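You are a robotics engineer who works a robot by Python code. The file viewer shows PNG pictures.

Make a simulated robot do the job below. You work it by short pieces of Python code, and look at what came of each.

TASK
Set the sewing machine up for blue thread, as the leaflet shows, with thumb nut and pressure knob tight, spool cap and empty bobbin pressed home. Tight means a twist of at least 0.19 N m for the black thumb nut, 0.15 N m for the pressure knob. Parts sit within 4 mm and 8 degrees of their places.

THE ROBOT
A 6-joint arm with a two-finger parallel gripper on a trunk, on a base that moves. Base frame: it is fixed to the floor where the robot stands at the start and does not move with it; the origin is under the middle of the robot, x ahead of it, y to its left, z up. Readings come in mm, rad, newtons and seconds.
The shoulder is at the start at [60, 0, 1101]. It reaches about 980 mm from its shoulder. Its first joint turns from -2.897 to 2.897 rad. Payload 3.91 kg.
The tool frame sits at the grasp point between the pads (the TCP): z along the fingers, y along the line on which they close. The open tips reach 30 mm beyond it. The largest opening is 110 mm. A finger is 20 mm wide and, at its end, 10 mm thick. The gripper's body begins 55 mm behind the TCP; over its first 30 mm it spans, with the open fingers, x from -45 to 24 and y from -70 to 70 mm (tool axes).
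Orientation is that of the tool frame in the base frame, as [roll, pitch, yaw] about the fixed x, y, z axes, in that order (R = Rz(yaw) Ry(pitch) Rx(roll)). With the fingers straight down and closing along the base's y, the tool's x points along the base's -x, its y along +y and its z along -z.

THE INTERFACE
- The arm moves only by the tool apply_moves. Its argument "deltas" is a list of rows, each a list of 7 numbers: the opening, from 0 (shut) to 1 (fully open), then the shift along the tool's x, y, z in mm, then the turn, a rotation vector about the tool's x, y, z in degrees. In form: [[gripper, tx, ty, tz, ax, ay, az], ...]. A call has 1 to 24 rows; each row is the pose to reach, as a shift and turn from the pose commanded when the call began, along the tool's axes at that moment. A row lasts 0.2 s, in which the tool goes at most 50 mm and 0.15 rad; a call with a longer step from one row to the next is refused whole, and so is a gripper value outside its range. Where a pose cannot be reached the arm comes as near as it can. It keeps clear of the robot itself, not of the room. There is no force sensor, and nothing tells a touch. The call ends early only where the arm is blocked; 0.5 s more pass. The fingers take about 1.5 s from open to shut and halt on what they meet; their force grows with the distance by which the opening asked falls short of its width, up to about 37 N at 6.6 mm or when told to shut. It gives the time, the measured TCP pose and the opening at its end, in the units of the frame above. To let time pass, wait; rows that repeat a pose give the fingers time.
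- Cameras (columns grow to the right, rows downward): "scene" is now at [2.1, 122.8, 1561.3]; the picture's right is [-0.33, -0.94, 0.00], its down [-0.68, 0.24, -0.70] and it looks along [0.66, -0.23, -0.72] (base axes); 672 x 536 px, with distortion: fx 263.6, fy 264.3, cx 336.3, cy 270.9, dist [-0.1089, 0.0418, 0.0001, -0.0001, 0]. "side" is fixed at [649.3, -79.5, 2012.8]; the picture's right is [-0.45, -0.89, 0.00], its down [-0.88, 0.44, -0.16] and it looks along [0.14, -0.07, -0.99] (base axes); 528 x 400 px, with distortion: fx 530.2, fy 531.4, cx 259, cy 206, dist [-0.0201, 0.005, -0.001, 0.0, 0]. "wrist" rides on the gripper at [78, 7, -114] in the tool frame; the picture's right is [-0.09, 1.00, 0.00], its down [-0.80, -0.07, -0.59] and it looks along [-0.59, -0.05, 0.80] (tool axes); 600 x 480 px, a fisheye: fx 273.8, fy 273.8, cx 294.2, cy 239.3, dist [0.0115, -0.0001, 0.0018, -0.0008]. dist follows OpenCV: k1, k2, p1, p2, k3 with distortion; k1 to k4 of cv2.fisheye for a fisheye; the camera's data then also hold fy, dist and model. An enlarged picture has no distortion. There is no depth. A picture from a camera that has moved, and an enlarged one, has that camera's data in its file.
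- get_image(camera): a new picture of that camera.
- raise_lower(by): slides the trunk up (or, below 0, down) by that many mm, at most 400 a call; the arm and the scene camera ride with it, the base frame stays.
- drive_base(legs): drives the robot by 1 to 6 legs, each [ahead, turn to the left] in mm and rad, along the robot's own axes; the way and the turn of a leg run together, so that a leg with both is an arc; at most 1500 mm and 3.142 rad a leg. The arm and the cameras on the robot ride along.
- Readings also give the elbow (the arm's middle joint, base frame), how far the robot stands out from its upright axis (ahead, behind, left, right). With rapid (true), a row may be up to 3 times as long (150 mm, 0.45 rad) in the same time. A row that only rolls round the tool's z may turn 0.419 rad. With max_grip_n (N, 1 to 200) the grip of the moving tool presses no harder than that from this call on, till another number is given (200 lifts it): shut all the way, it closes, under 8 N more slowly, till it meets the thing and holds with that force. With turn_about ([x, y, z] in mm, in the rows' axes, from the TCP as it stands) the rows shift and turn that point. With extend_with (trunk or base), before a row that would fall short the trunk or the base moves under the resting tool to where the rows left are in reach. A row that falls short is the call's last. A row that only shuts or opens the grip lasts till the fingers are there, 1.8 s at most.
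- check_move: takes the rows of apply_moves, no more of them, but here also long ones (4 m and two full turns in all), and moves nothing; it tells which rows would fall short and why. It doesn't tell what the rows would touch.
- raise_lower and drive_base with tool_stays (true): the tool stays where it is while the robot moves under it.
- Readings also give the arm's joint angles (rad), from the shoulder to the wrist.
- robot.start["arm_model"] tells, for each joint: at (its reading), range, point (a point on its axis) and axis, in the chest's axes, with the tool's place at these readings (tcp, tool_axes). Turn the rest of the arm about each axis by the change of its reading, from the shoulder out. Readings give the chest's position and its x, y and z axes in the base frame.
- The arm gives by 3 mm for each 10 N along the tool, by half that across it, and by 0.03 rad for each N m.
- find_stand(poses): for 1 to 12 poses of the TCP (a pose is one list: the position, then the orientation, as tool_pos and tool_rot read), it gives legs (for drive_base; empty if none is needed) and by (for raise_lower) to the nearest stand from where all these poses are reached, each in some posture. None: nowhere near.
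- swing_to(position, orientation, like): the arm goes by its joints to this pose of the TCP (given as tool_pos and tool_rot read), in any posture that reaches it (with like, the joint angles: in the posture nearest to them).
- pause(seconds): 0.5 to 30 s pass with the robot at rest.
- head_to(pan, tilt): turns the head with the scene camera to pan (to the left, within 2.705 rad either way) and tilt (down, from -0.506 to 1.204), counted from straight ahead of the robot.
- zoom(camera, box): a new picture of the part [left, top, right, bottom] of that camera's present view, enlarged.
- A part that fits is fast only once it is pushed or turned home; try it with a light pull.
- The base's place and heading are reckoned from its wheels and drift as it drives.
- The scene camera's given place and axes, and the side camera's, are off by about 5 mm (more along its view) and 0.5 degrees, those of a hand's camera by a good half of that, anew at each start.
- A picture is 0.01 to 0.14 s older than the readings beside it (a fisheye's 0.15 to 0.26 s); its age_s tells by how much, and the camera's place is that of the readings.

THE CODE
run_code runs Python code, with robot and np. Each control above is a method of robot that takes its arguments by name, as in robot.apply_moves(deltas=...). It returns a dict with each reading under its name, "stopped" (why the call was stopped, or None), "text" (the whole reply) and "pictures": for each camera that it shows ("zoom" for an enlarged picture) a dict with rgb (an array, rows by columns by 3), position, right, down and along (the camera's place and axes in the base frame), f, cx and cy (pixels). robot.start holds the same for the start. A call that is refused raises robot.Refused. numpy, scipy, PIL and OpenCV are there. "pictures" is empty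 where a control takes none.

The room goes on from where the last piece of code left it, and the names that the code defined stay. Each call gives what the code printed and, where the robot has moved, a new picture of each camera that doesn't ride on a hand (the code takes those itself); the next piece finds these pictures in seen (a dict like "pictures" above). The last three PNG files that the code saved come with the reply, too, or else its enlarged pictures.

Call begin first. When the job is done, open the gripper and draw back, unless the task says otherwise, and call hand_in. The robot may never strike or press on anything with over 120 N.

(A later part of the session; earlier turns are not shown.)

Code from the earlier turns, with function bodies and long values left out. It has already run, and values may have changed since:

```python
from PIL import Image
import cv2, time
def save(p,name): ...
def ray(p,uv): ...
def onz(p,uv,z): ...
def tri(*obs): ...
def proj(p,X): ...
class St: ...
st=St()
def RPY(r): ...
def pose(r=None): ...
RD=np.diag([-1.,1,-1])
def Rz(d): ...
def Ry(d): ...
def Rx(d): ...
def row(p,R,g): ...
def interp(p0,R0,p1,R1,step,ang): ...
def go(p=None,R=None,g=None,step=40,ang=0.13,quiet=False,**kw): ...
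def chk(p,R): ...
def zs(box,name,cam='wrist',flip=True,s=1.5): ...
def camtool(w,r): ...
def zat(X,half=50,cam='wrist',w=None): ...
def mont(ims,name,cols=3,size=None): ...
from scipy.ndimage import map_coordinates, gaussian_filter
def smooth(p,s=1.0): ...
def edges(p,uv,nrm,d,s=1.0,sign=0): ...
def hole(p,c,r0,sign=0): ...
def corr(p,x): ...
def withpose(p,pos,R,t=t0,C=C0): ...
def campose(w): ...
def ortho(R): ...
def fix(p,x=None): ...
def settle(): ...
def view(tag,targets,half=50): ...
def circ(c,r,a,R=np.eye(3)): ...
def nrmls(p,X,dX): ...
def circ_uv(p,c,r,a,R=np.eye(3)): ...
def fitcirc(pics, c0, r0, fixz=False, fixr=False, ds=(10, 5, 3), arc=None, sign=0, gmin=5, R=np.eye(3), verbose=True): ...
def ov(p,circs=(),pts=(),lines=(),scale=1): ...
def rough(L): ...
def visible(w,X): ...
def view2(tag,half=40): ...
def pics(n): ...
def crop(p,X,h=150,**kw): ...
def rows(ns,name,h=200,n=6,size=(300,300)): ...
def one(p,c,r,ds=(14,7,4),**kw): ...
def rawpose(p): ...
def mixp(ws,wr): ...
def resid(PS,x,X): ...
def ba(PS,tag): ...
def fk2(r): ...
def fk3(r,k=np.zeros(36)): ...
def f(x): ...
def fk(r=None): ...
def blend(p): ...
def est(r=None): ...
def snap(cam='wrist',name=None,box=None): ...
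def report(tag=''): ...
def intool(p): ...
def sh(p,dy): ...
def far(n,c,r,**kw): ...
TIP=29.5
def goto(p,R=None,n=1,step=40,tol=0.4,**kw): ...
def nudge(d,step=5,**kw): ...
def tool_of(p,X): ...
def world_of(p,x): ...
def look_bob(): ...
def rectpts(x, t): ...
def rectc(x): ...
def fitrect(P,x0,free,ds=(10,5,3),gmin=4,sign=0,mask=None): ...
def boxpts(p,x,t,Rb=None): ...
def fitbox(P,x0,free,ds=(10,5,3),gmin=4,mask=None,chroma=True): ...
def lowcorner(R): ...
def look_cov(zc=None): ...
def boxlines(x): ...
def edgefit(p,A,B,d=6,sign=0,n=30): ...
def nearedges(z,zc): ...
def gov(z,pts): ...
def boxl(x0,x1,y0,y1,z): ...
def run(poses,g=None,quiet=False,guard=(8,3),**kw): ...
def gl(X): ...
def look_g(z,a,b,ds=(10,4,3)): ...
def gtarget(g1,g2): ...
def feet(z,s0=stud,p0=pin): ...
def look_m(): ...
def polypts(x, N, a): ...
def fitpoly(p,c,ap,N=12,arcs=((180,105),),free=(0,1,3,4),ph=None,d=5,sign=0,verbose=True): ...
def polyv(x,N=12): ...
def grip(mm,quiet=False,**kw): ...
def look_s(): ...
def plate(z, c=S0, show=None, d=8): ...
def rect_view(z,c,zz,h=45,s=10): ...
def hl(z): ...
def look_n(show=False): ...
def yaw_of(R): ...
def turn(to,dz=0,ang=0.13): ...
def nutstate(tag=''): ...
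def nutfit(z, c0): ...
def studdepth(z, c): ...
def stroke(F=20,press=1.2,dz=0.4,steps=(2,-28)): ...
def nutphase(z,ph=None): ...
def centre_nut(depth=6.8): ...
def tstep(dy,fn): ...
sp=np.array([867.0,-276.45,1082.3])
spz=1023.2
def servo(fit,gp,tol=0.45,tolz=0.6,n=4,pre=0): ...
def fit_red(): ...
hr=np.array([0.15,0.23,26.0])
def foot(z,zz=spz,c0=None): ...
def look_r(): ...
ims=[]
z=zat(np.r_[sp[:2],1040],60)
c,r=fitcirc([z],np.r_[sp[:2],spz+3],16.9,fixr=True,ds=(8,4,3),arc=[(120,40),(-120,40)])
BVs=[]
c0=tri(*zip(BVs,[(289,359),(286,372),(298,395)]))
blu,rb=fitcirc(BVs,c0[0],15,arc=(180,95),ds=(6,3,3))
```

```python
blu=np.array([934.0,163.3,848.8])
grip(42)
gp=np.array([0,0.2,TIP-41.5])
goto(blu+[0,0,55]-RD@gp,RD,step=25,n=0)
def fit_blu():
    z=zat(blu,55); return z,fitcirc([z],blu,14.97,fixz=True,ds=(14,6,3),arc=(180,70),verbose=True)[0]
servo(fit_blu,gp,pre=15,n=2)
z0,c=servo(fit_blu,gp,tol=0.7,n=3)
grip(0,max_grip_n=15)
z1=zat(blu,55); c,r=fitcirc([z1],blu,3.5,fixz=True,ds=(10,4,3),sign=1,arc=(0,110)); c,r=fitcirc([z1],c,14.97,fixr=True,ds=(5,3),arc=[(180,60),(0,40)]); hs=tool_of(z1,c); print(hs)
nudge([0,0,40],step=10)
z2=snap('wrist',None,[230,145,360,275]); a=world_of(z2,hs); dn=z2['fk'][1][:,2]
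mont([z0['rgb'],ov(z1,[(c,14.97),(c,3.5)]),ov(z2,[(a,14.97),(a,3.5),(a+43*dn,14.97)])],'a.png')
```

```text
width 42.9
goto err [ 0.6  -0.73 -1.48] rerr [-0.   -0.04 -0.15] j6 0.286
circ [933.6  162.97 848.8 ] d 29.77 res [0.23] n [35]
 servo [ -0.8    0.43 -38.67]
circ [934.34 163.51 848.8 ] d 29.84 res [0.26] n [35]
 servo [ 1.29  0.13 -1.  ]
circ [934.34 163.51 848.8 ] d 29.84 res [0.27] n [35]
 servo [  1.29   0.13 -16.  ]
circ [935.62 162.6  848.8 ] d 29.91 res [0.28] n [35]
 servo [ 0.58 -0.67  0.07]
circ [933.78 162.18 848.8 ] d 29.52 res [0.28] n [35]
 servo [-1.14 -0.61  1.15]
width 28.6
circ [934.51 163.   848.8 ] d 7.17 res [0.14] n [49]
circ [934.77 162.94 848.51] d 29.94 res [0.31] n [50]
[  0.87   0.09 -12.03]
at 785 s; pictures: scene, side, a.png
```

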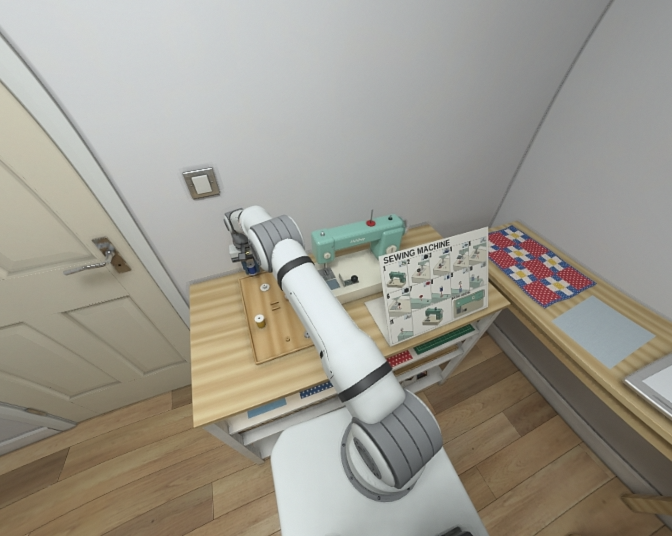

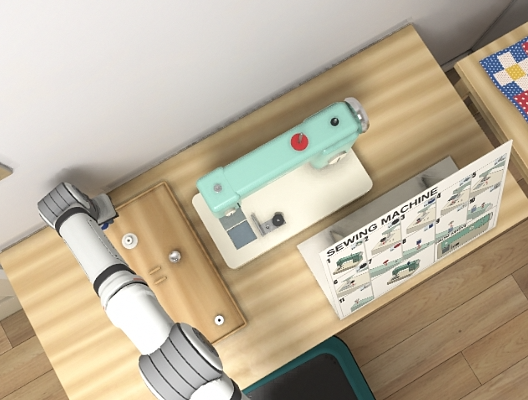

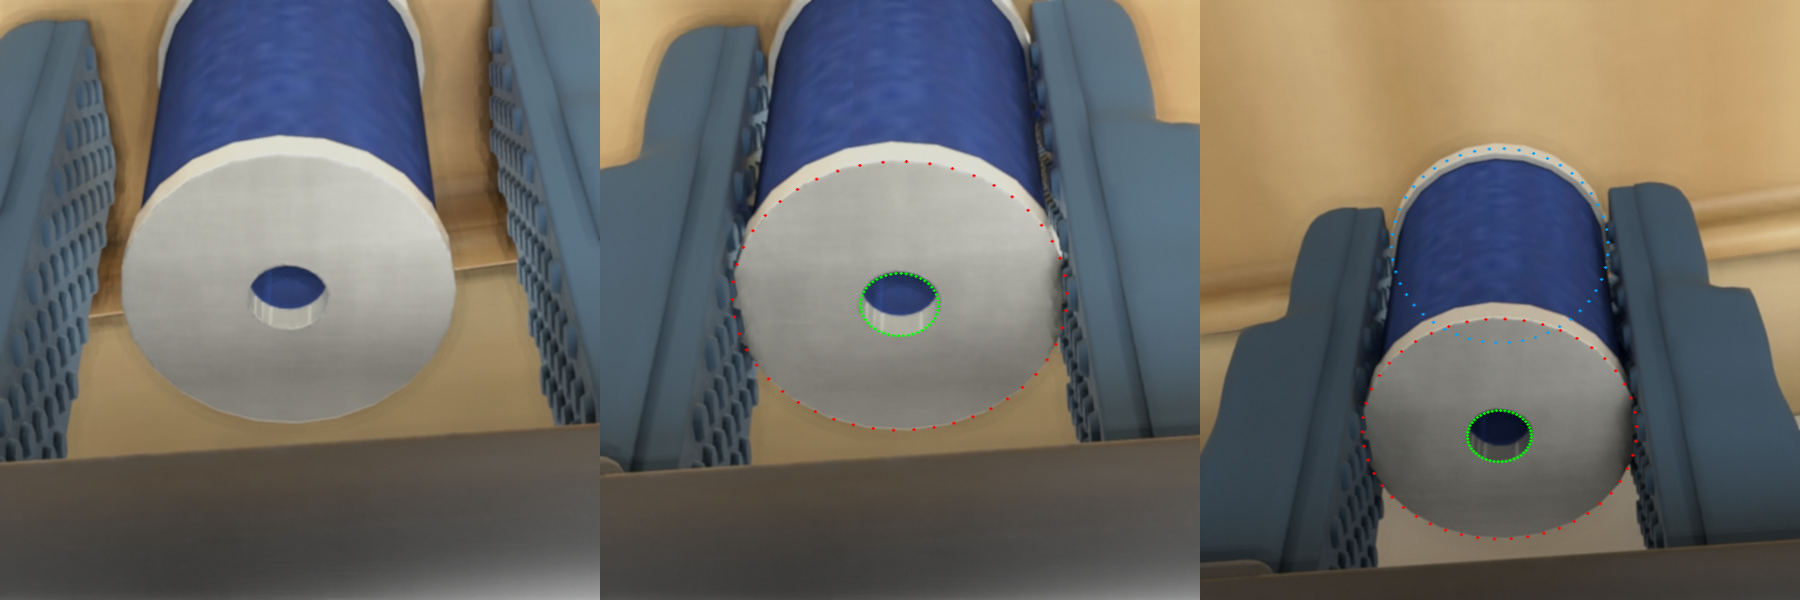

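```python
def prof_h(p,top,r,ax,h0,h1):
    v=p['position']-top; v=v-ax*(v@ax); v/=np.linalg.norm(v)
    hs_=np.arange(h0,h1,0.25); uv=proj(p,top+v*r+hs_[:,None]*ax); im=smooth(p,0.6)
    return hs_,np.stack([map_coordinates(im[...,c],[uv[:,1],uv[:,0]],order=1) for c in range(3)],1)
for p in BVs+[z2]:
    if p is z2: top=world_of(z2,hs); ax=z2['fk'][1][:,2]
    else: top=fitcirc([p],blu,14.97,fixr=True,arc=(180,95),ds=(6,3,3),verbose=False)[0]; ax=np.array([0,0,-1.])
    h,V=prof_h(p,top,14.9,ax,34,50); rb_=V[:,0]-V[:,2]; g=np.gradient(rb_); g2=np.gradient(V.sum(1))
    print(top,'thread end',h[g2.argmax()],' R-B:',np.round(rb_[20::2]).astype(int))
```

```text
[933.96 163.45 848.52] thread end 38.75  R-B: [-7  2  7 11 15 20 23 25 28 34 42 51 58 61 63 64 65 66 66 67 67 68]
[934.42 163.83 847.72] thread end 40.0  R-B: [-34 -26  -9   3   9  16  26  31  30  27  29  43  60  68  70  72  73  74  75  76  76  76]
[934.96 161.66 847.94] thread end 40.0  R-B: [-38 -27 -10   2   7  14  24  27  26  24  27  38  52  58  60  61  62  64  65  66  66  67]
[935.1  162.24 888.59] thread end 40.0  R-B: [-60 -37 -11   3   7  11  19  27  30  30  34  44  59  69  72  72  72  73  73  73  73  73]
at 785 s; pictures: none, as the robot has not moved
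```

```python
hsb=np.array([0.85,0.1,32.0])
go([880,120,1000],quiet=True,step=30); go([780,-40,1170],quiet=True,step=35); go([850,-260,1165],quiet=True,step=35)
goto(sp+[0,0,12]-RD@hsb,RD,step=15,n=0)
def look_b():
    z=snap('wrist',None,[240,110,350,220]); a=world_of(z,hsb)
    f,_=fitcirc([z],np.r_[sp[:2],spz+3],16.9,fixr=True,fixz=True,arc=[(75,20),(-75,20)],ds=(12,6,3),verbose=False)
    f2,_=fitcirc([z],np.r_[f[:2],spz],16.9,fixr=True,fixz=True,arc=(0,80),ds=(8,4,3),verbose=False)
    print('spool foot',a,'felt-spool',f-a,f2-a)
    return z,ov(z,[(f2,16.9),(np.r_[a[:2],spz+3],2.5),(a,14.9)],scale=1.5),f2-a+[0,0.3,0]
z,i1,d=look_b()
nudge([d[0]*.8,d[1]*.8,-9.5],step=4)
z,i2,d=look_b()
mont([i1,i2],'a.png',2)
```

```text
goto err [-0.87 -1.22  1.16] rerr [-0.21 -0.18 -0.11] j6 -0.358
spool foot [ 865.99 -277.85 1095.33] felt-spool [  0.8    1.14 -69.13] [  1.34   1.12 -72.13]
spool foot [ 868.22 -277.36 1084.92] felt-spool [ -0.67   0.1  -58.72] [ -0.6    0.04 -61.72]
at 793 s; pictures: scene, side, a.png
```

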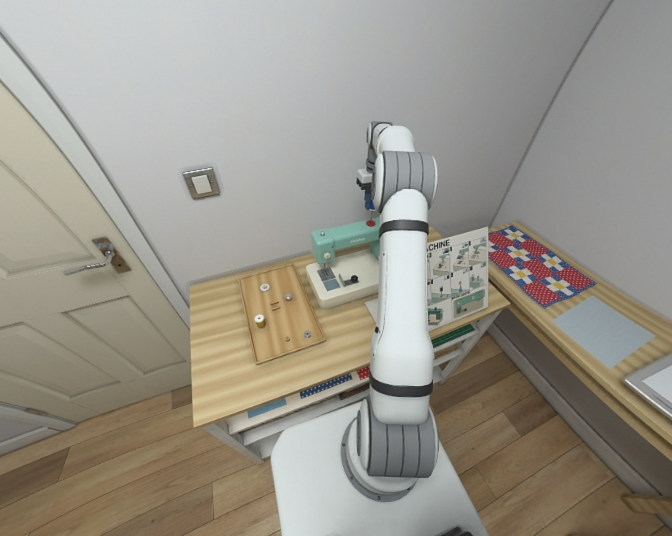

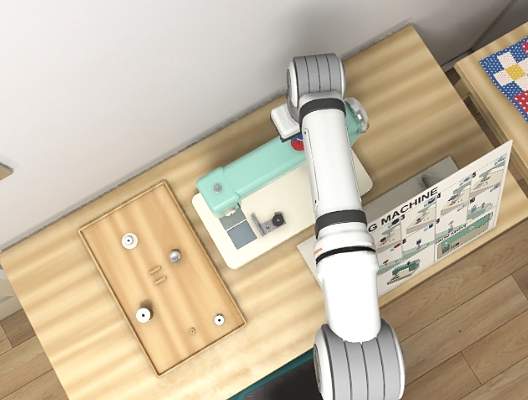

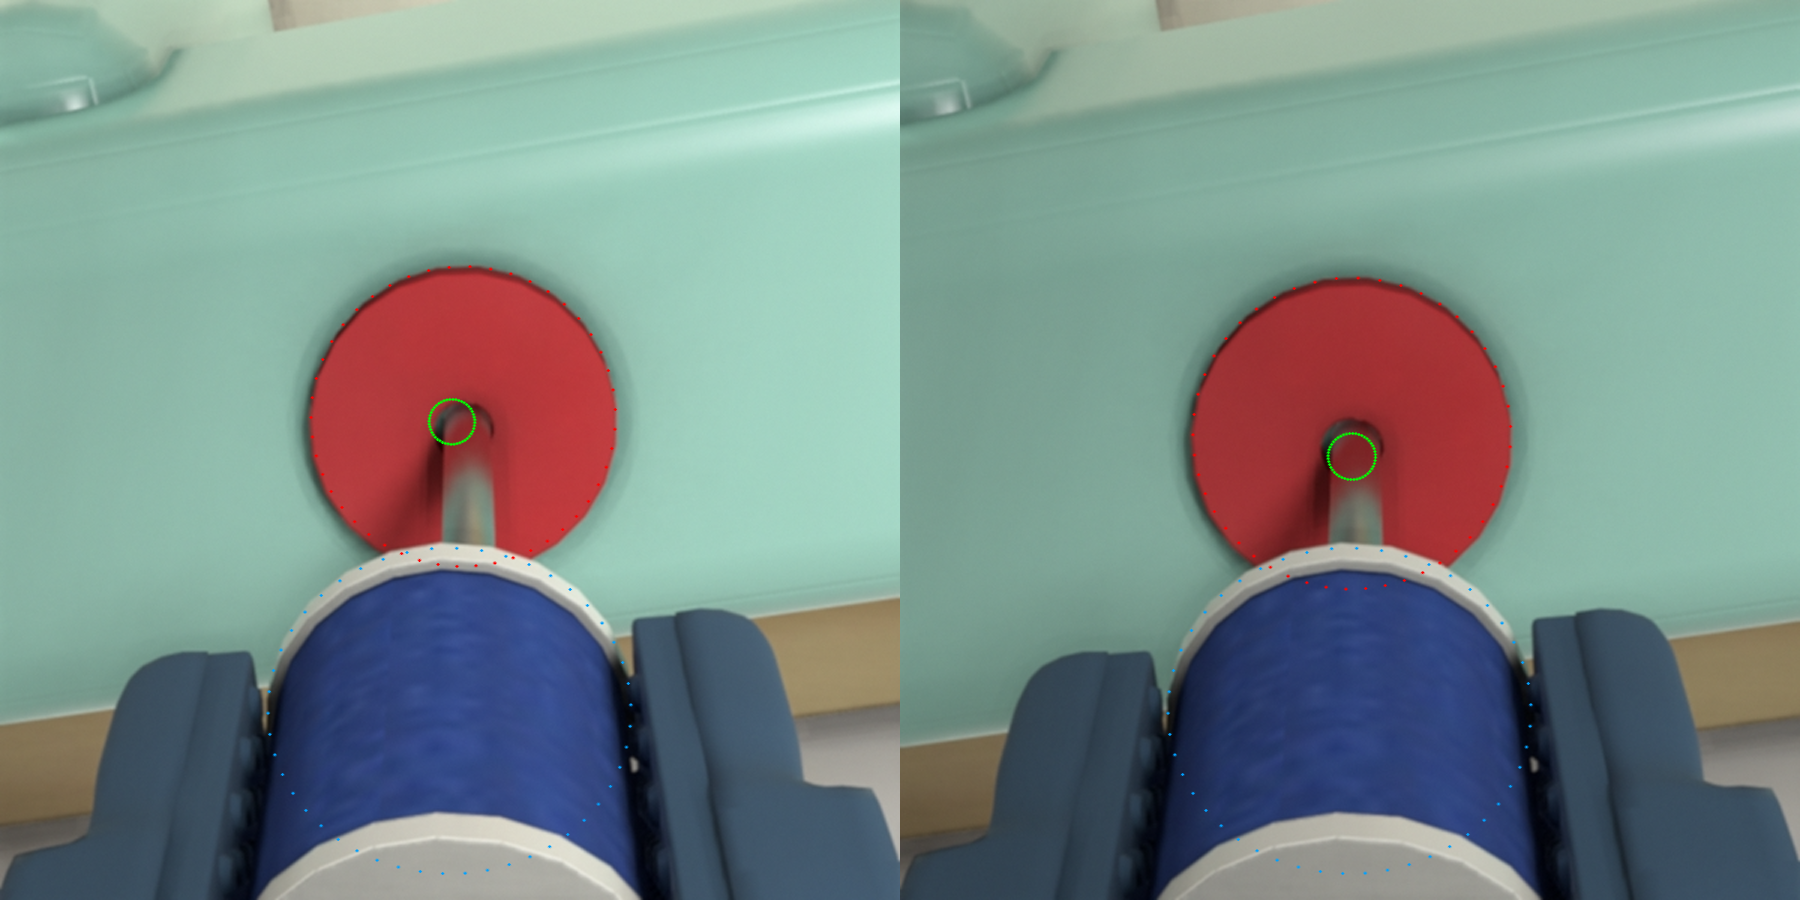

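```python
ims=[]
for d in ([-0.25,0.25,-7],[0,0,-8],[0,0,-20],[0,0,-17]):
    nudge(d,step=3); z=snap('wrist',None,[230,145,360,275]); a=world_of(z,hsb); lag=z['fk'][0]-st.p; print(a,lag); ims.append(ov(z,[(world_of(z,hs),14.97),(a,14.9)]))
    if lag[2]>0.6: break
mont(ims,'a.png',4,(450,450))
```

```text
[ 867.45 -275.25 1078.11] [ 0.47  1.05 -2.5 ]
[ 867.4  -275.79 1070.5 ] [ 0.37  0.54 -2.1 ]
[ 866.67 -276.33 1052.13] [-0.32 -0.05 -0.47]
[ 866.97 -275.84 1033.43] [ 0.04  0.42 -2.18]
at 800 s; pictures: scene, side, a.png
```

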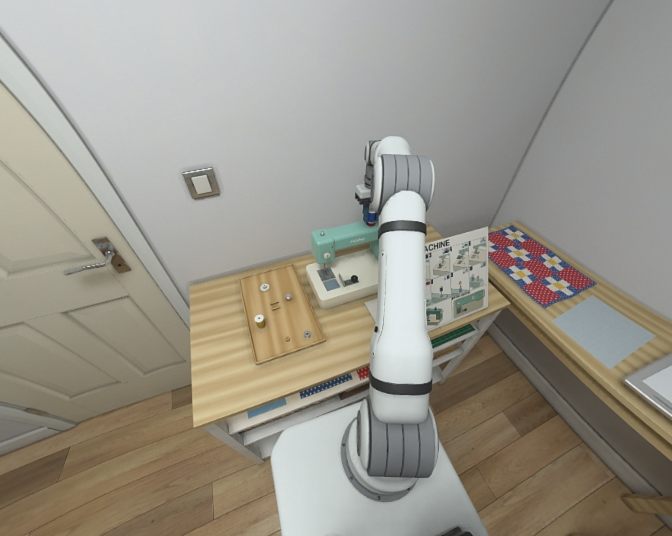

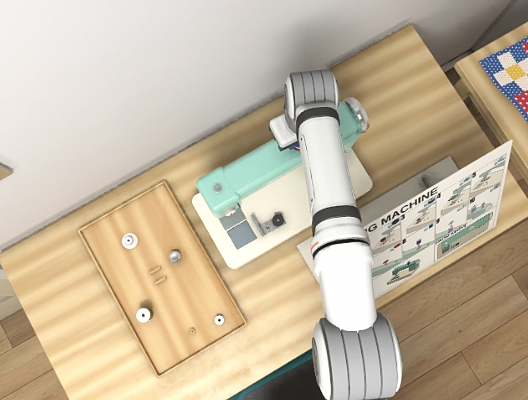

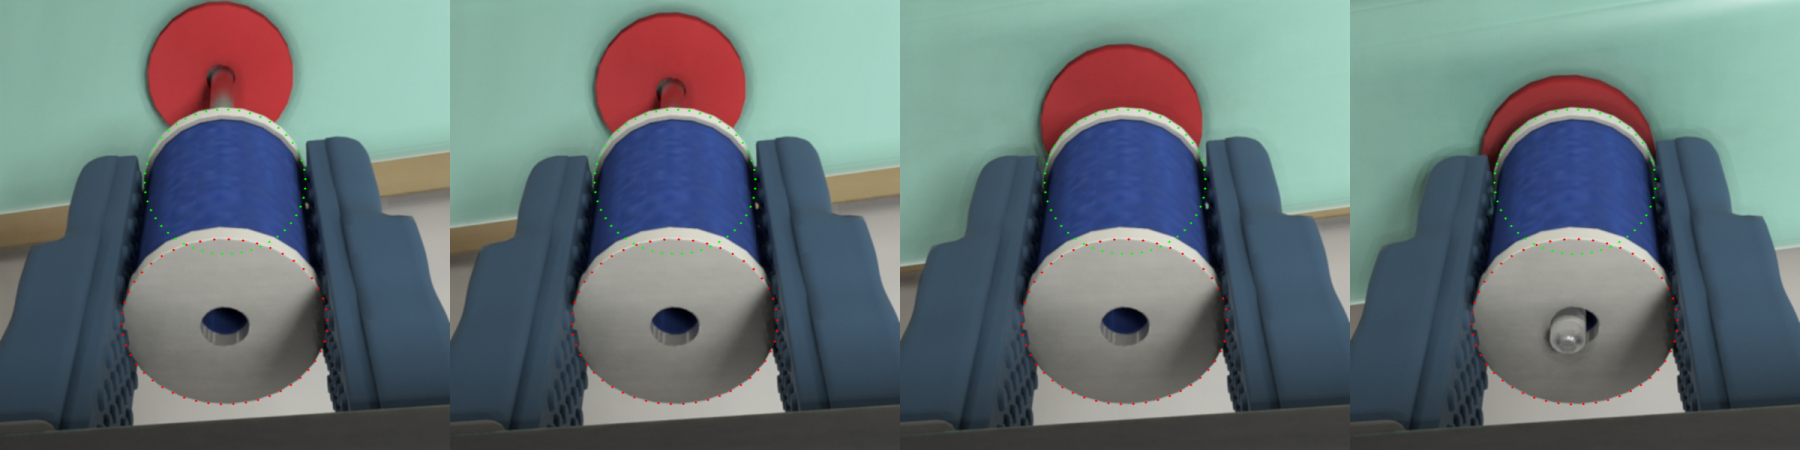

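```python
nudge([0,-0.5,-7.3],step=2); report()
grip(44)
nudge([0,0,45],step=10)
stop_=np.r_[sp[:2],spz+47]
z=zat(stop_-[0,0,10],60); c,r=fitcirc([z],stop_,14.97,fixr=True,ds=(8,4,3),arc=(180,95))
Image.fromarray(ov(z,[(c,r)],[sp],scale=1.5)).save('a.png'); zsp=z
nudge([0,0,45],step=25)
go([760,-60,1160],quiet=True); go([850,110,1000],quiet=True)
grip(30)
cap=np.array([880.7,131.25,819.1])
goto(cap+[0,0,25]-RD@[0,0.2,TIP-9],RD,step=25,n=0)
z=zat(cap,50); c1,r1=fitcirc([z],cap,3,fixz=True,sign=1,ds=(12,5,3)); c2,r2=fitcirc([z],c1,7.9,fixz=True,ds=(5,3),arc=(180,90)); c3,r3=fitcirc([z],c1-[0,0,10.5],17.9,fixr=True,ds=(8,4,3),arc=(180,100))
Image.fromarray(ov(z,[(c1,r1),(c2,r2),(c3,r3)],scale=1.5)).save('b.png')
```

```text
t 801.9 est [ 868.15 -275.31 1057.53] err [ 0.42  1.47 -2.78] rerr [-0.14 -0.04 -0.09] w 28.6 j6 -0.354
width 43.4
circ [ 867.91 -275.92 1067.4 ] d 29.94 res [0.31] n [47]
width 29.7
goto err [ 1.5  -0.72  0.03] rerr [-0.29 -0.09 -0.08] j6 0.267
circ [881.67 131.4  819.1 ] d 6.14 res [0.18] n [90]
circ [881.59 131.37 819.1 ] d 15.85 res [0.3] n [45]
circ [881.54 131.42 808.46] d 35.8 res [0.24] n [49]
at 814 s; pictures: scene, side, a.png, b.png
```

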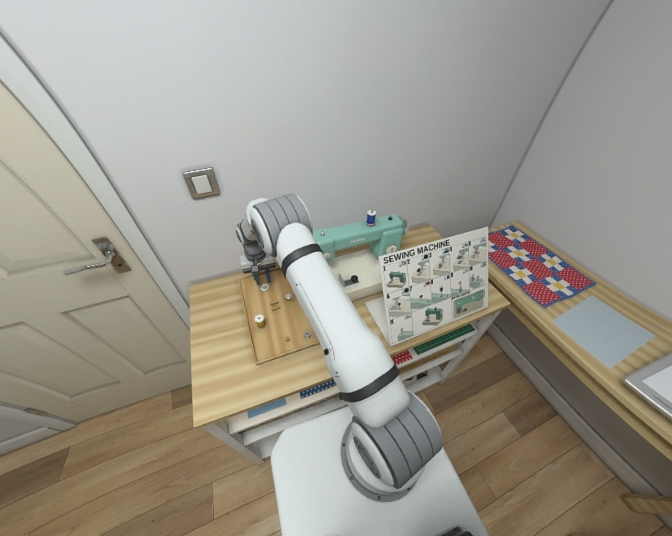

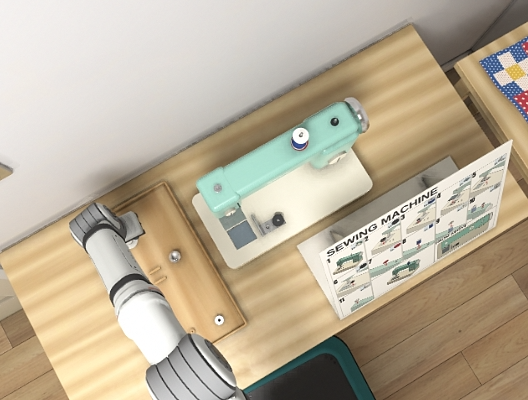

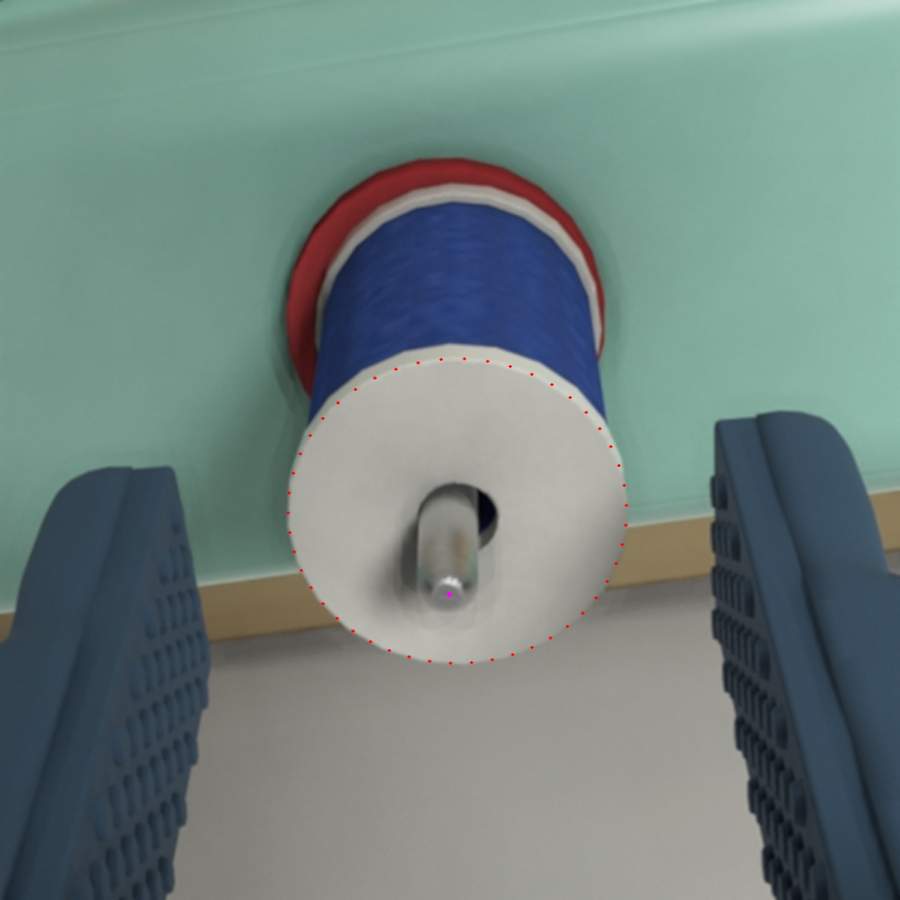

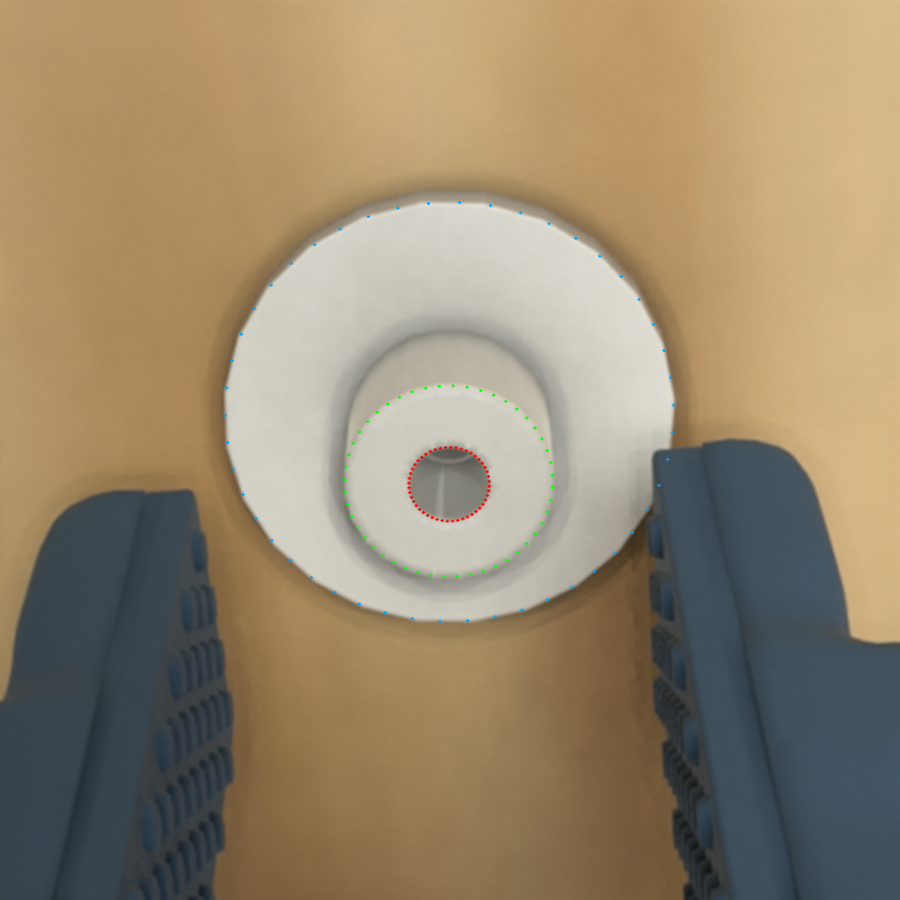

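```python
gp=np.array([0,0.2,TIP-9.5])
def fit_cap():
    z=zat(cap,50); return z,fitcirc([z],cap,3.05,fixz=True,sign=1,ds=(14,6,3),verbose=False)[0]
z0,c=servo(fit_cap,gp,tol=0.6,n=3)
grip(0,max_grip_n=30)
z1,c=fit_cap(); print(tool_of(z1,c)); c3,r3=fitcirc([z1],c-[0,0,10.5],17.9,fixr=True,ds=(8,4,3),arc=[(180,35),(0,45)]); print(tool_of(z1,c3))
hcap=tool_of(z1,c)
nudge([0,0,35],step=10)
z2=snap('wrist',None,[245,140,345,240]); a=world_of(z2,hcap); dn=z2['fk'][1][:,2]
mont([z0['rgb'],ov(z1,[(c,3),(c3,17.9)]),ov(z2,[(a,3),(a+10.5*dn,17.9),(a+13.5*dn,17.9)])],'a.png')
```

```text
servo [ -0.67   1.11 -25.4 ]
 servo [ 0.19 -0.75 -0.79]
 servo [-0.2  -0.67  0.91]
width 14.8
[ 0.19  0.21 19.29]
circ [880.77 131.38 808.14] d 35.8 res [0.3] n [37]
[ 0.11  0.23 30.24]
at 821 s; pictures: scene, side, a.png
```

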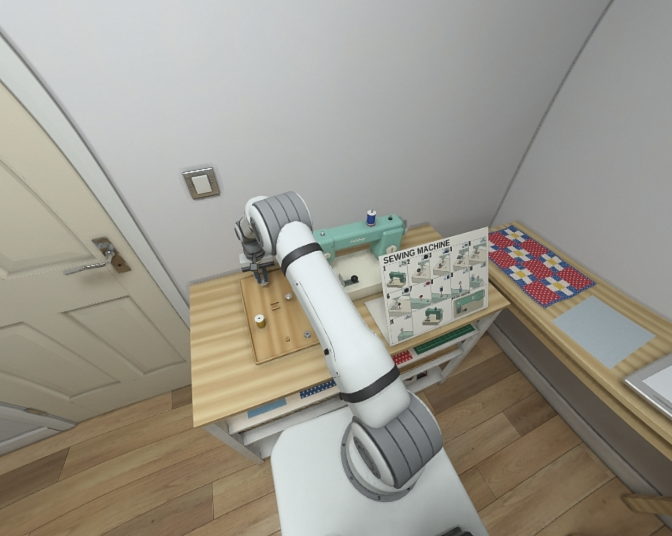

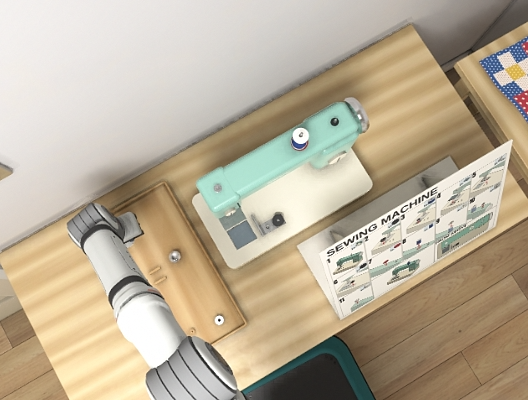

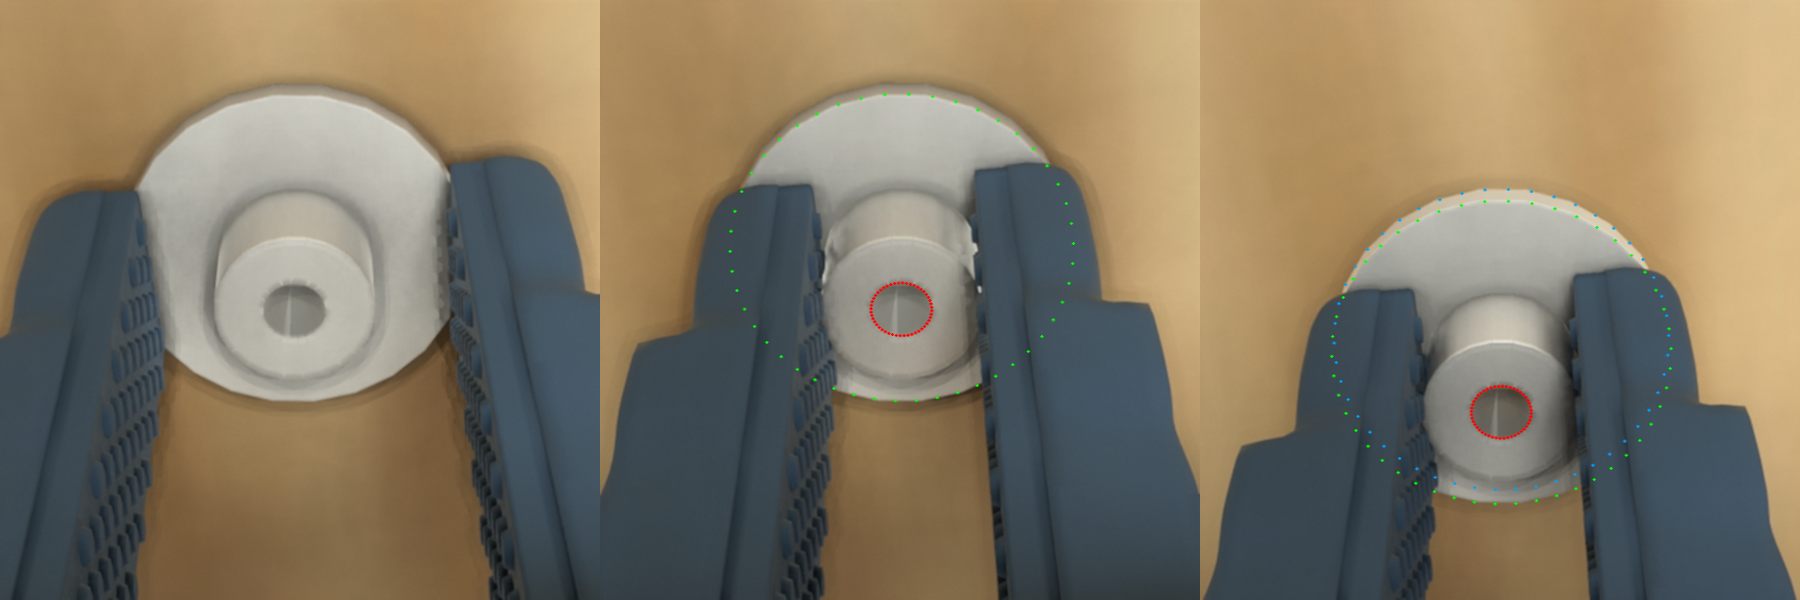

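```python
hcb=np.array([0.15,0.22,33.2]); hcap=np.array([0.15,0.22,19.5])
go([860,100,1000],quiet=True,step=30); go([780,-40,1180],quiet=True,step=35); go([850,-260,1180],quiet=True,step=35)
goto(sp+[0,0,48]-RD@hcb,RD,step=15,n=0)
def feltfit(z): return fitcirc([z],np.r_[867.3,-276.8,spz],16.9,fixr=True,fixz=True,arc=(0,75),ds=(14,6,3),verbose=False)[0]
z=snap('wrist',None,[245,105,345,205]); a=world_of(z,hcb); f=feltfit(z)
s_,_=fitcirc([z],np.r_[867.2,-275.9,1069],14.97,fixr=True,fixz=True,arc=[(90,25),(-90,25),(0,20)],ds=(10,5,3))
t,_=fitcirc([z],sp,1.1,fixr=True,fixz=True,ds=(5,3,2))
print(a,f,s_,t)
Image.fromarray(ov(z,[(f,16.9),(s_,14.97),(t,1.1)],scale=1.7)).save('a.png'); zc0=z
```

```text
goto err [-0.93  1.72  0.42] rerr [-0.17  0.03 -0.12] j6 -0.354
circ [ 866.14 -275.7  1069.  ] d 29.94 res [0.73] n [34]
circ [ 866.78 -276.85 1082.3 ] d 2.2 res [0.65] n [89]
[ 866.03 -274.91 1130.85] [ 867.28 -277.79 1023.2 ] [ 866.14 -275.7  1069.  ] [ 866.78 -276.85 1082.3 ]
at 827 s; pictures: scene, side, a.png
```

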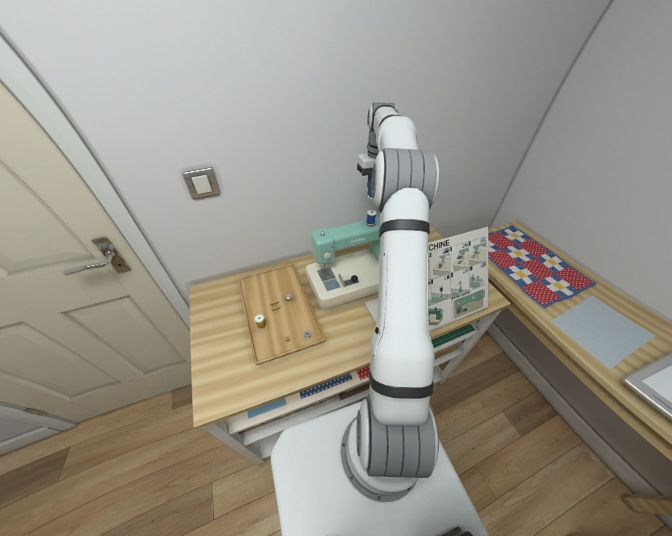

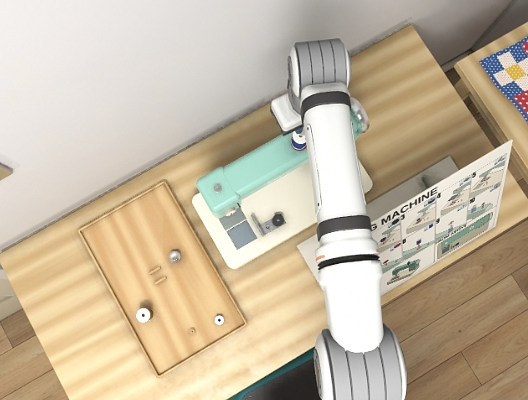

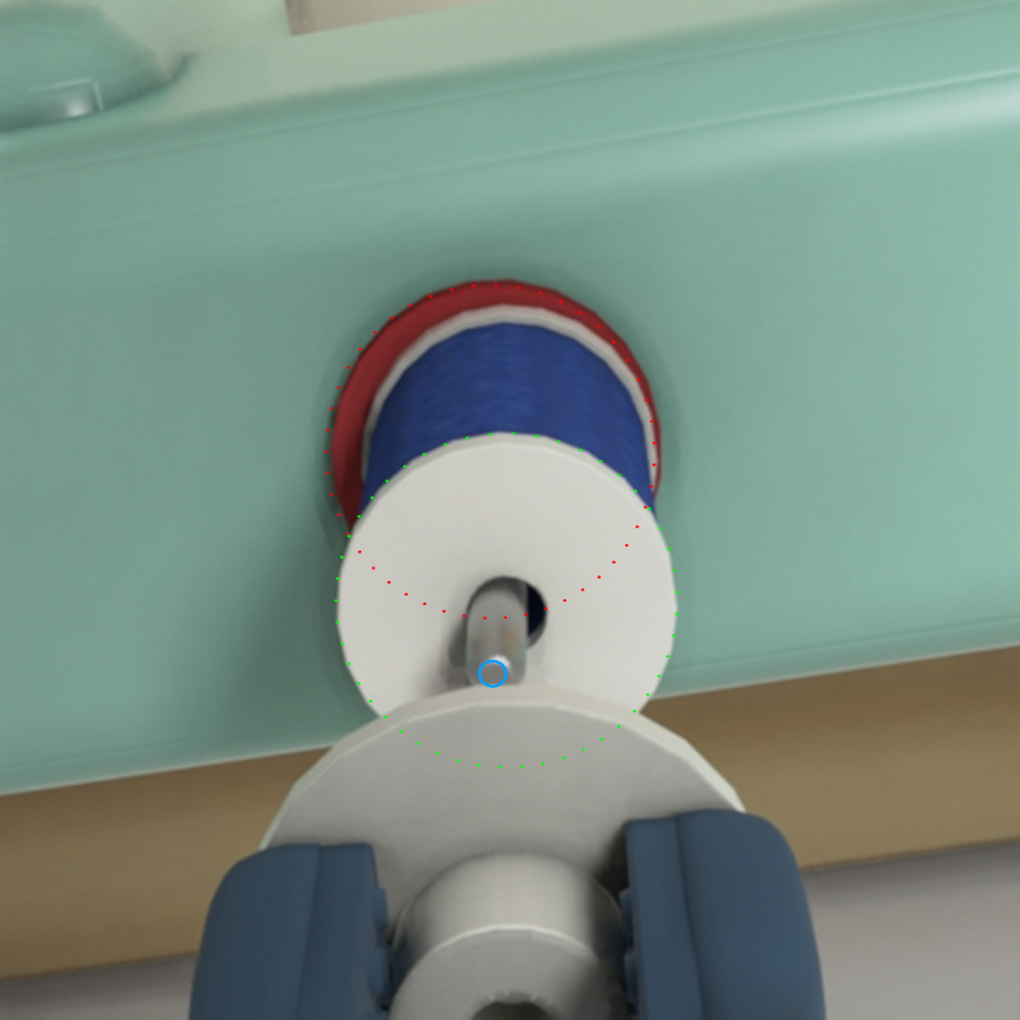

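```python
def flange(z): return fitcirc([z],np.r_[867.3,-275.8,1066.5],14.97,fixr=True,fixz=True,arc=(0,50),ds=(12,6,3),sign=-1,verbose=False)[0]
def redfit(z):
    q=dict(z); im=z['rgb'].astype(float); g=np.clip(im[...,1]-im[...,0]+128,0,255).astype(np.uint8); q={k:v for k,v in z.items() if not k.startswith('_')}; q['rgb']=np.dstack([g]*3)
    return fitcirc([q],np.r_[867.3,-277,spz],16.9,fixr=True,fixz=True,arc=(0,70),ds=(14,6,3),sign=1,verbose=False)[0]
t0_=np.array([866.8,-276.6,1082.3]); of1=t0_-flange(zc0); of2=t0_-redfit(zc0); print(of1,of2)
def look_c():
    z=snap('wrist',None,[245,125,345,225]); a=world_of(z,hcb); f1=flange(z); f2=redfit(z)
    print('cap',a,'pin-cap',f1+of1-a,f2+of2-a,'lag',z['fk'][0]-st.p); return z,ov(z,[(f1,14.97),(f2,16.9),(a,17.9)]),f1+of1-a,f2+of2-a
d=t0_-a; nudge([d[0]*.8,d[1]*.8,d[2]+14],step=8); z,i1,d1,d2=look_c(); d=(d1+d2)/2
nudge([d[0]*.6,d[1]*.6,d[2]+2.5],step=4); z,i2,d1,d2=look_c()
mont([i1,i2],'a.png',2)
```

```text
[-0.08 -0.84 15.8 ] [-0.18  0.42 59.1 ]
cap [ 866.96 -277.9  1096.21] pin-cap [  0.44   0.64 -13.91] [  0.43   0.63 -13.91] lag [ 0.54  0.2  -1.75]
cap [ 867.26 -276.06 1084.58] pin-cap [ 0.44 -0.04 -2.28] [ 0.36  0.   -2.28] lag [ 0.61  1.61 -1.97]
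at 831 s; pictures: scene, side, a.png
```

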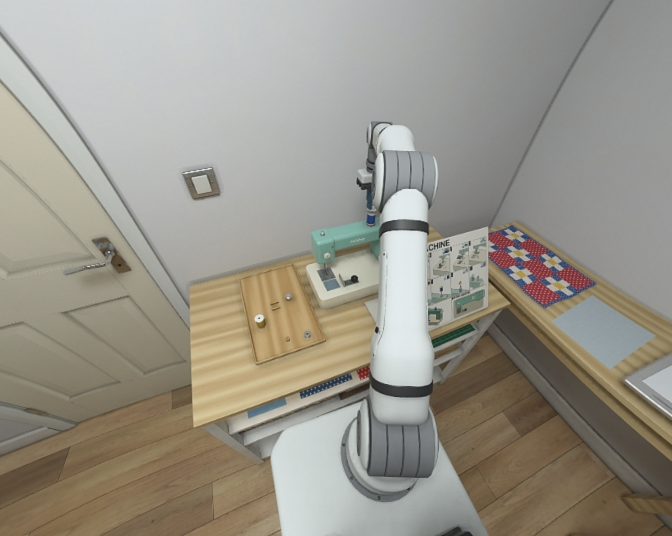

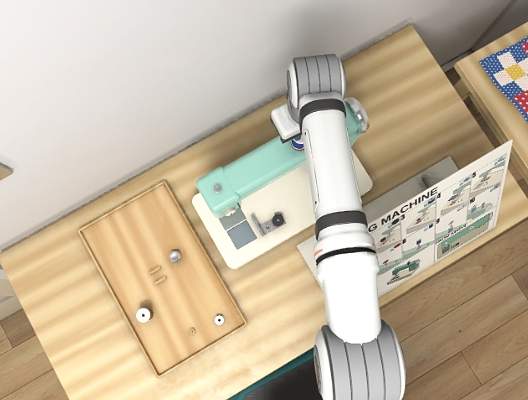

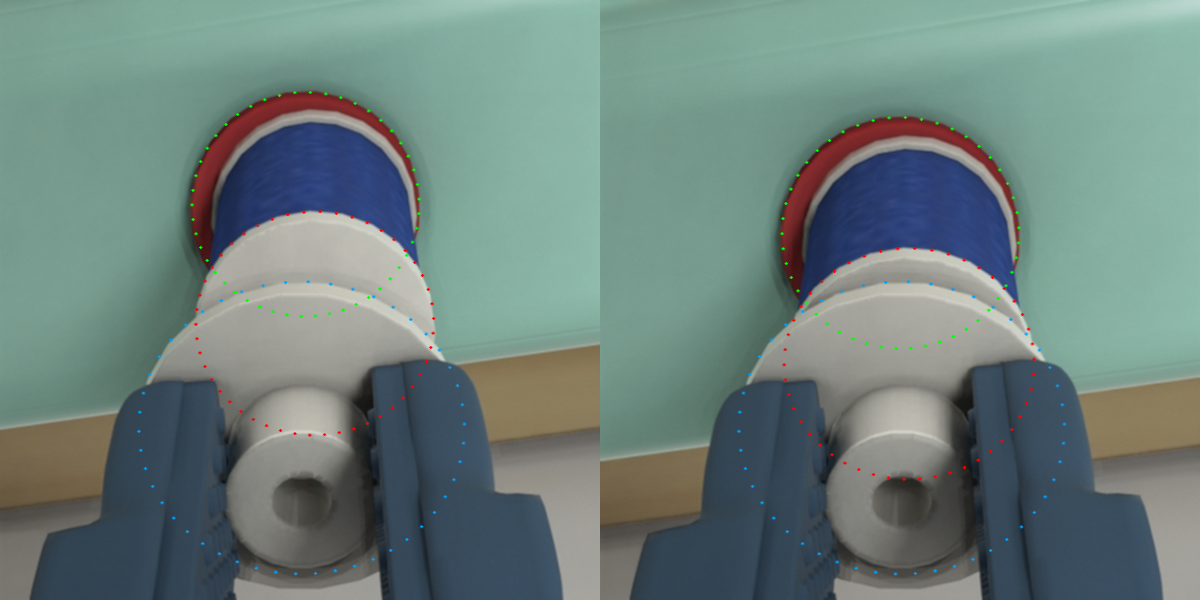

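```python
def vis_h(z):
    # height of the cap's underside from the felt's edge, taking the cap as centred on the pin
    a=world_of(z,hcb); f=redfit(z); o=z['position']; tx=a[0]-of2[0]
    zf=o[2]+(f[2]-o[2])*(tx-o[0])/(f[0]-o[0]); return a[2]-zf+spz
nudge([0.2,0,0]); ims=[]
for i in range(12):
    nudge([0,0,-2],step=2); z=snap('wrist',None,[245,135,345,235]); a=world_of(z,hcb); lag=z['fk'][0]-st.p
    print(i,'cap bottom',a,'vis',round(vis_h(z),2),'lag',lag); ims.append(z['rgb'])
    if lag[2]>3.5: break
mont(ims,'a.png',6,(300,300))
```

```text
0 cap bottom [ 867.92 -276.65 1082.9 ] vis 1083.0 lag [ 1.01  1.05 -1.65]
1 cap bottom [ 867.41 -276.73 1080.63] vis 1081.6 lag [ 0.56  0.93 -1.92]
2 cap bottom [ 866.92 -276.22 1078.18] vis 1077.23 lag [ 0.07  1.47 -2.38]
3 cap bottom [ 867.03 -276.39 1076.32] vis 1076.04 lag [ 0.14  1.31 -2.23]
4 cap bottom [ 867.66 -276.94 1074.12] vis 1075.07 lag [ 0.8   0.74 -2.43]
5 cap bottom [ 866.73 -276.36 1072.71] vis 1071.81 lag [-0.14  1.33 -1.85]
6 cap bottom [ 867.06 -276.8  1070.45] vis 1070.72 lag [ 0.23  0.87 -2.11]
7 cap bottom [ 867.36 -276.69 1069.32] vis 1070.02 lag [ 0.51  0.97 -1.23]
8 cap bottom [ 866.7  -277.28 1068.27] vis 1068.26 lag [-0.24  0.41 -0.28]
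9 cap bottom [ 867.26 -276.77 1068.65] vis 1068.25 lag [0.31 0.97 2.1 ]
10 cap bottom [ 867.   -277.36 1067.86] vis 1068.17 lag [0.06 0.33 3.31]
11 cap bottom [ 867.45 -276.67 1067.86] vis 1068.16 lag [0.46 1.05 5.31]
at 843 s; pictures: scene, side, a.png
```

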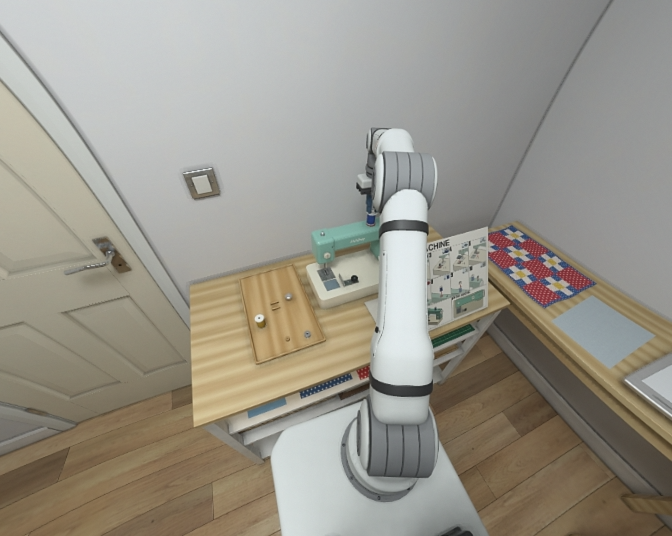

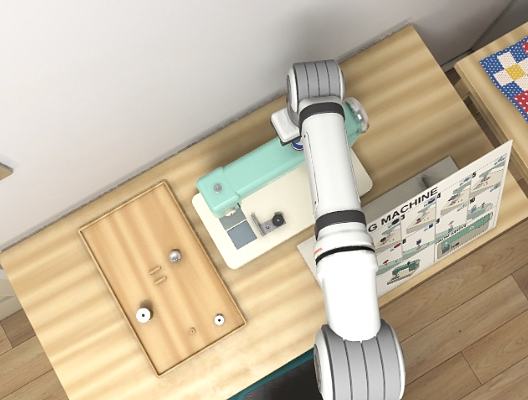

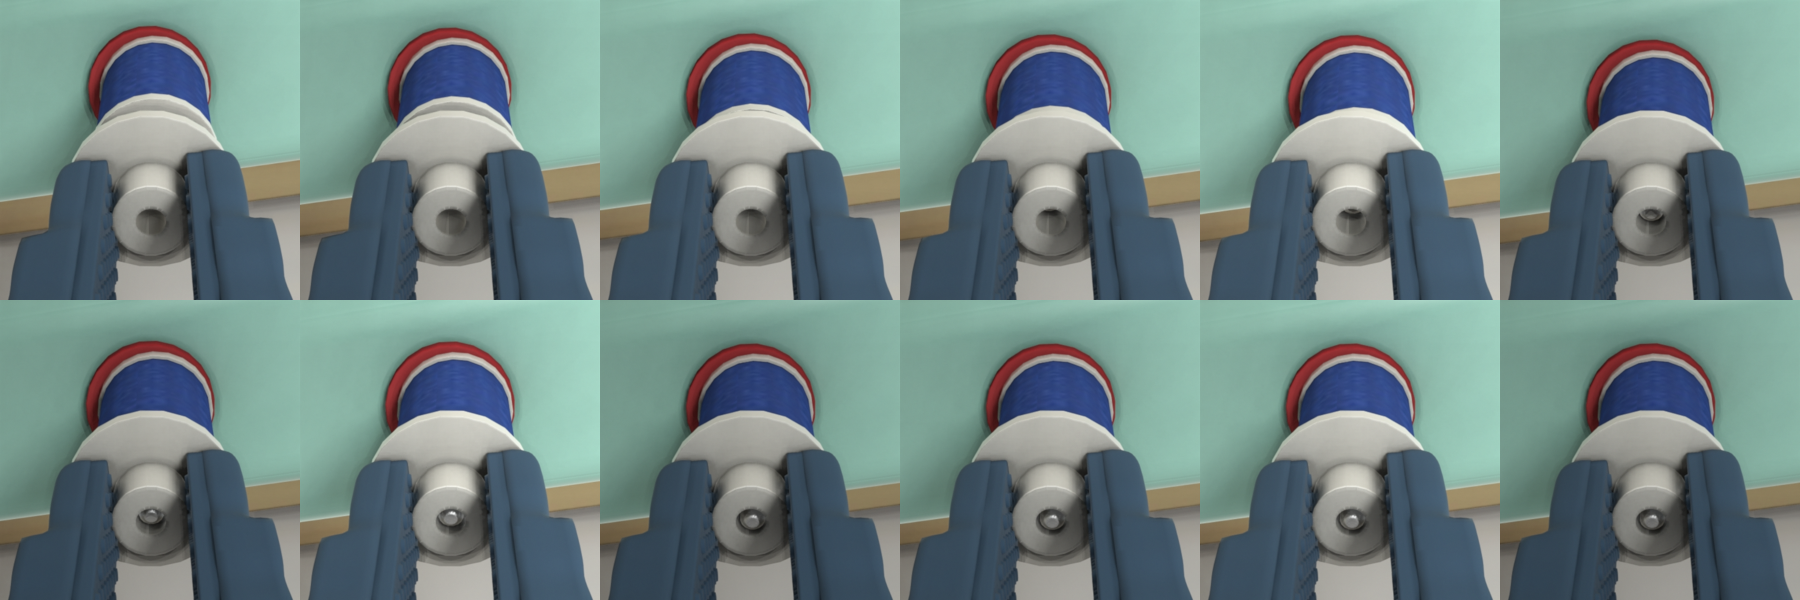

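```python
zpress=st.p[2]
nudge([0,0,6.0],step=2)
for i in range(4):
    nudge([0,0,0.9]); z=snap('wrist',None,[245,135,345,235]); a=world_of(z,hcb); lag=z['fk'][0]-st.p
    print(i,'cap bottom',a,'vis',round(vis_h(z),2),'lag',lag)
    if vis_h(z)>1069.3: break
save(z,'a.png')
```

```text
0 cap bottom [ 866.89 -277.25 1068.43] vis 1068.97 lag [ 0.01  0.4  -1.03]
1 cap bottom [ 867.14 -276.91 1069.06] vis 1069.62 lag [ 0.27  0.7  -1.29]
at 846 s; pictures: scene, side, a.png
```

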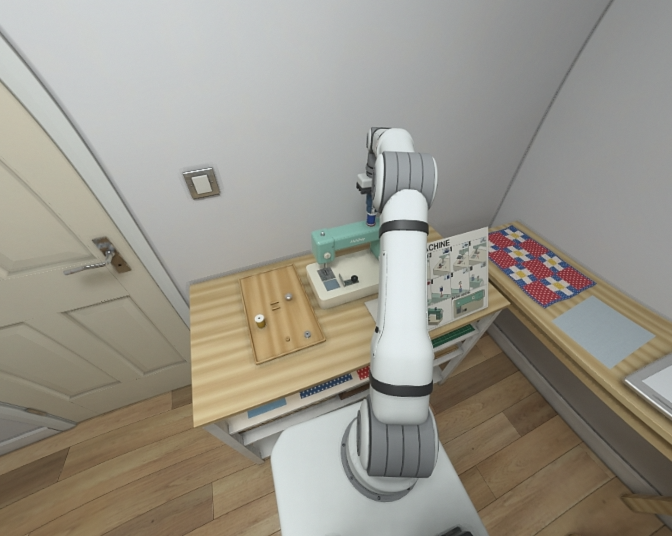

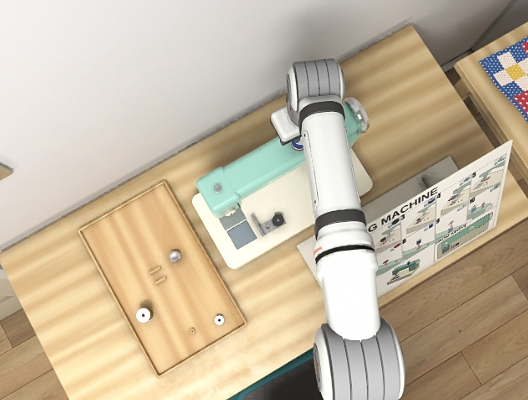

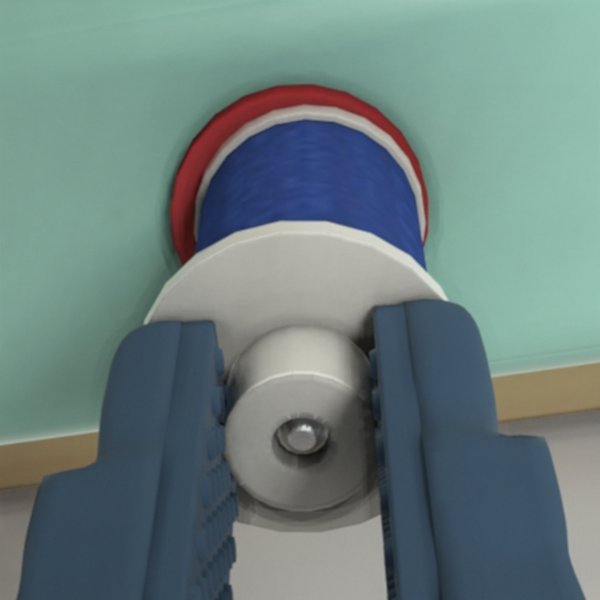

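```python
CB=[265,170,325,230]
def capshot(tag=''):
    z=snap('wrist',None,[245,135,345,235]); a=world_of(z,hcb); lag=z['fk'][0]-st.p
    print(tag,'cmd',round(st.p[2],2),'cap bottom',a,'vis',round(vis_h(z),2),'lag',lag); return z
ims=[cv2.resize(z['rgb'][360:510,228:378],(300,300),interpolation=cv2.INTER_CUBIC)]
for i in range(4):
    nudge([0,0,0.9]); z=capshot(i); ims.append(cv2.resize(z['rgb'][360:510,228:378],(300,300),interpolation=cv2.INTER_CUBIC))
    if vis_h(z)>1072: break
mont(ims,'a.png',5)
```

```text
0 cmd 1104.45 cap bottom [ 867.23 -276.89 1069.55] vis 1070.3 lag [ 0.38  0.71 -1.7 ]
1 cmd 1105.35 cap bottom [ 866.97 -276.82 1069.56] vis 1070.3 lag [ 0.15  0.76 -2.6 ]
2 cmd 1106.25 cap bottom [ 866.92 -276.76 1069.47] vis 1070.21 lag [ 0.1   0.82 -3.58]
3 cmd 1107.15 cap bottom [ 866.66 -276.66 1069.47] vis 1070.3 lag [-0.12  0.91 -4.49]
at 850 s; pictures: scene, side, a.png
```

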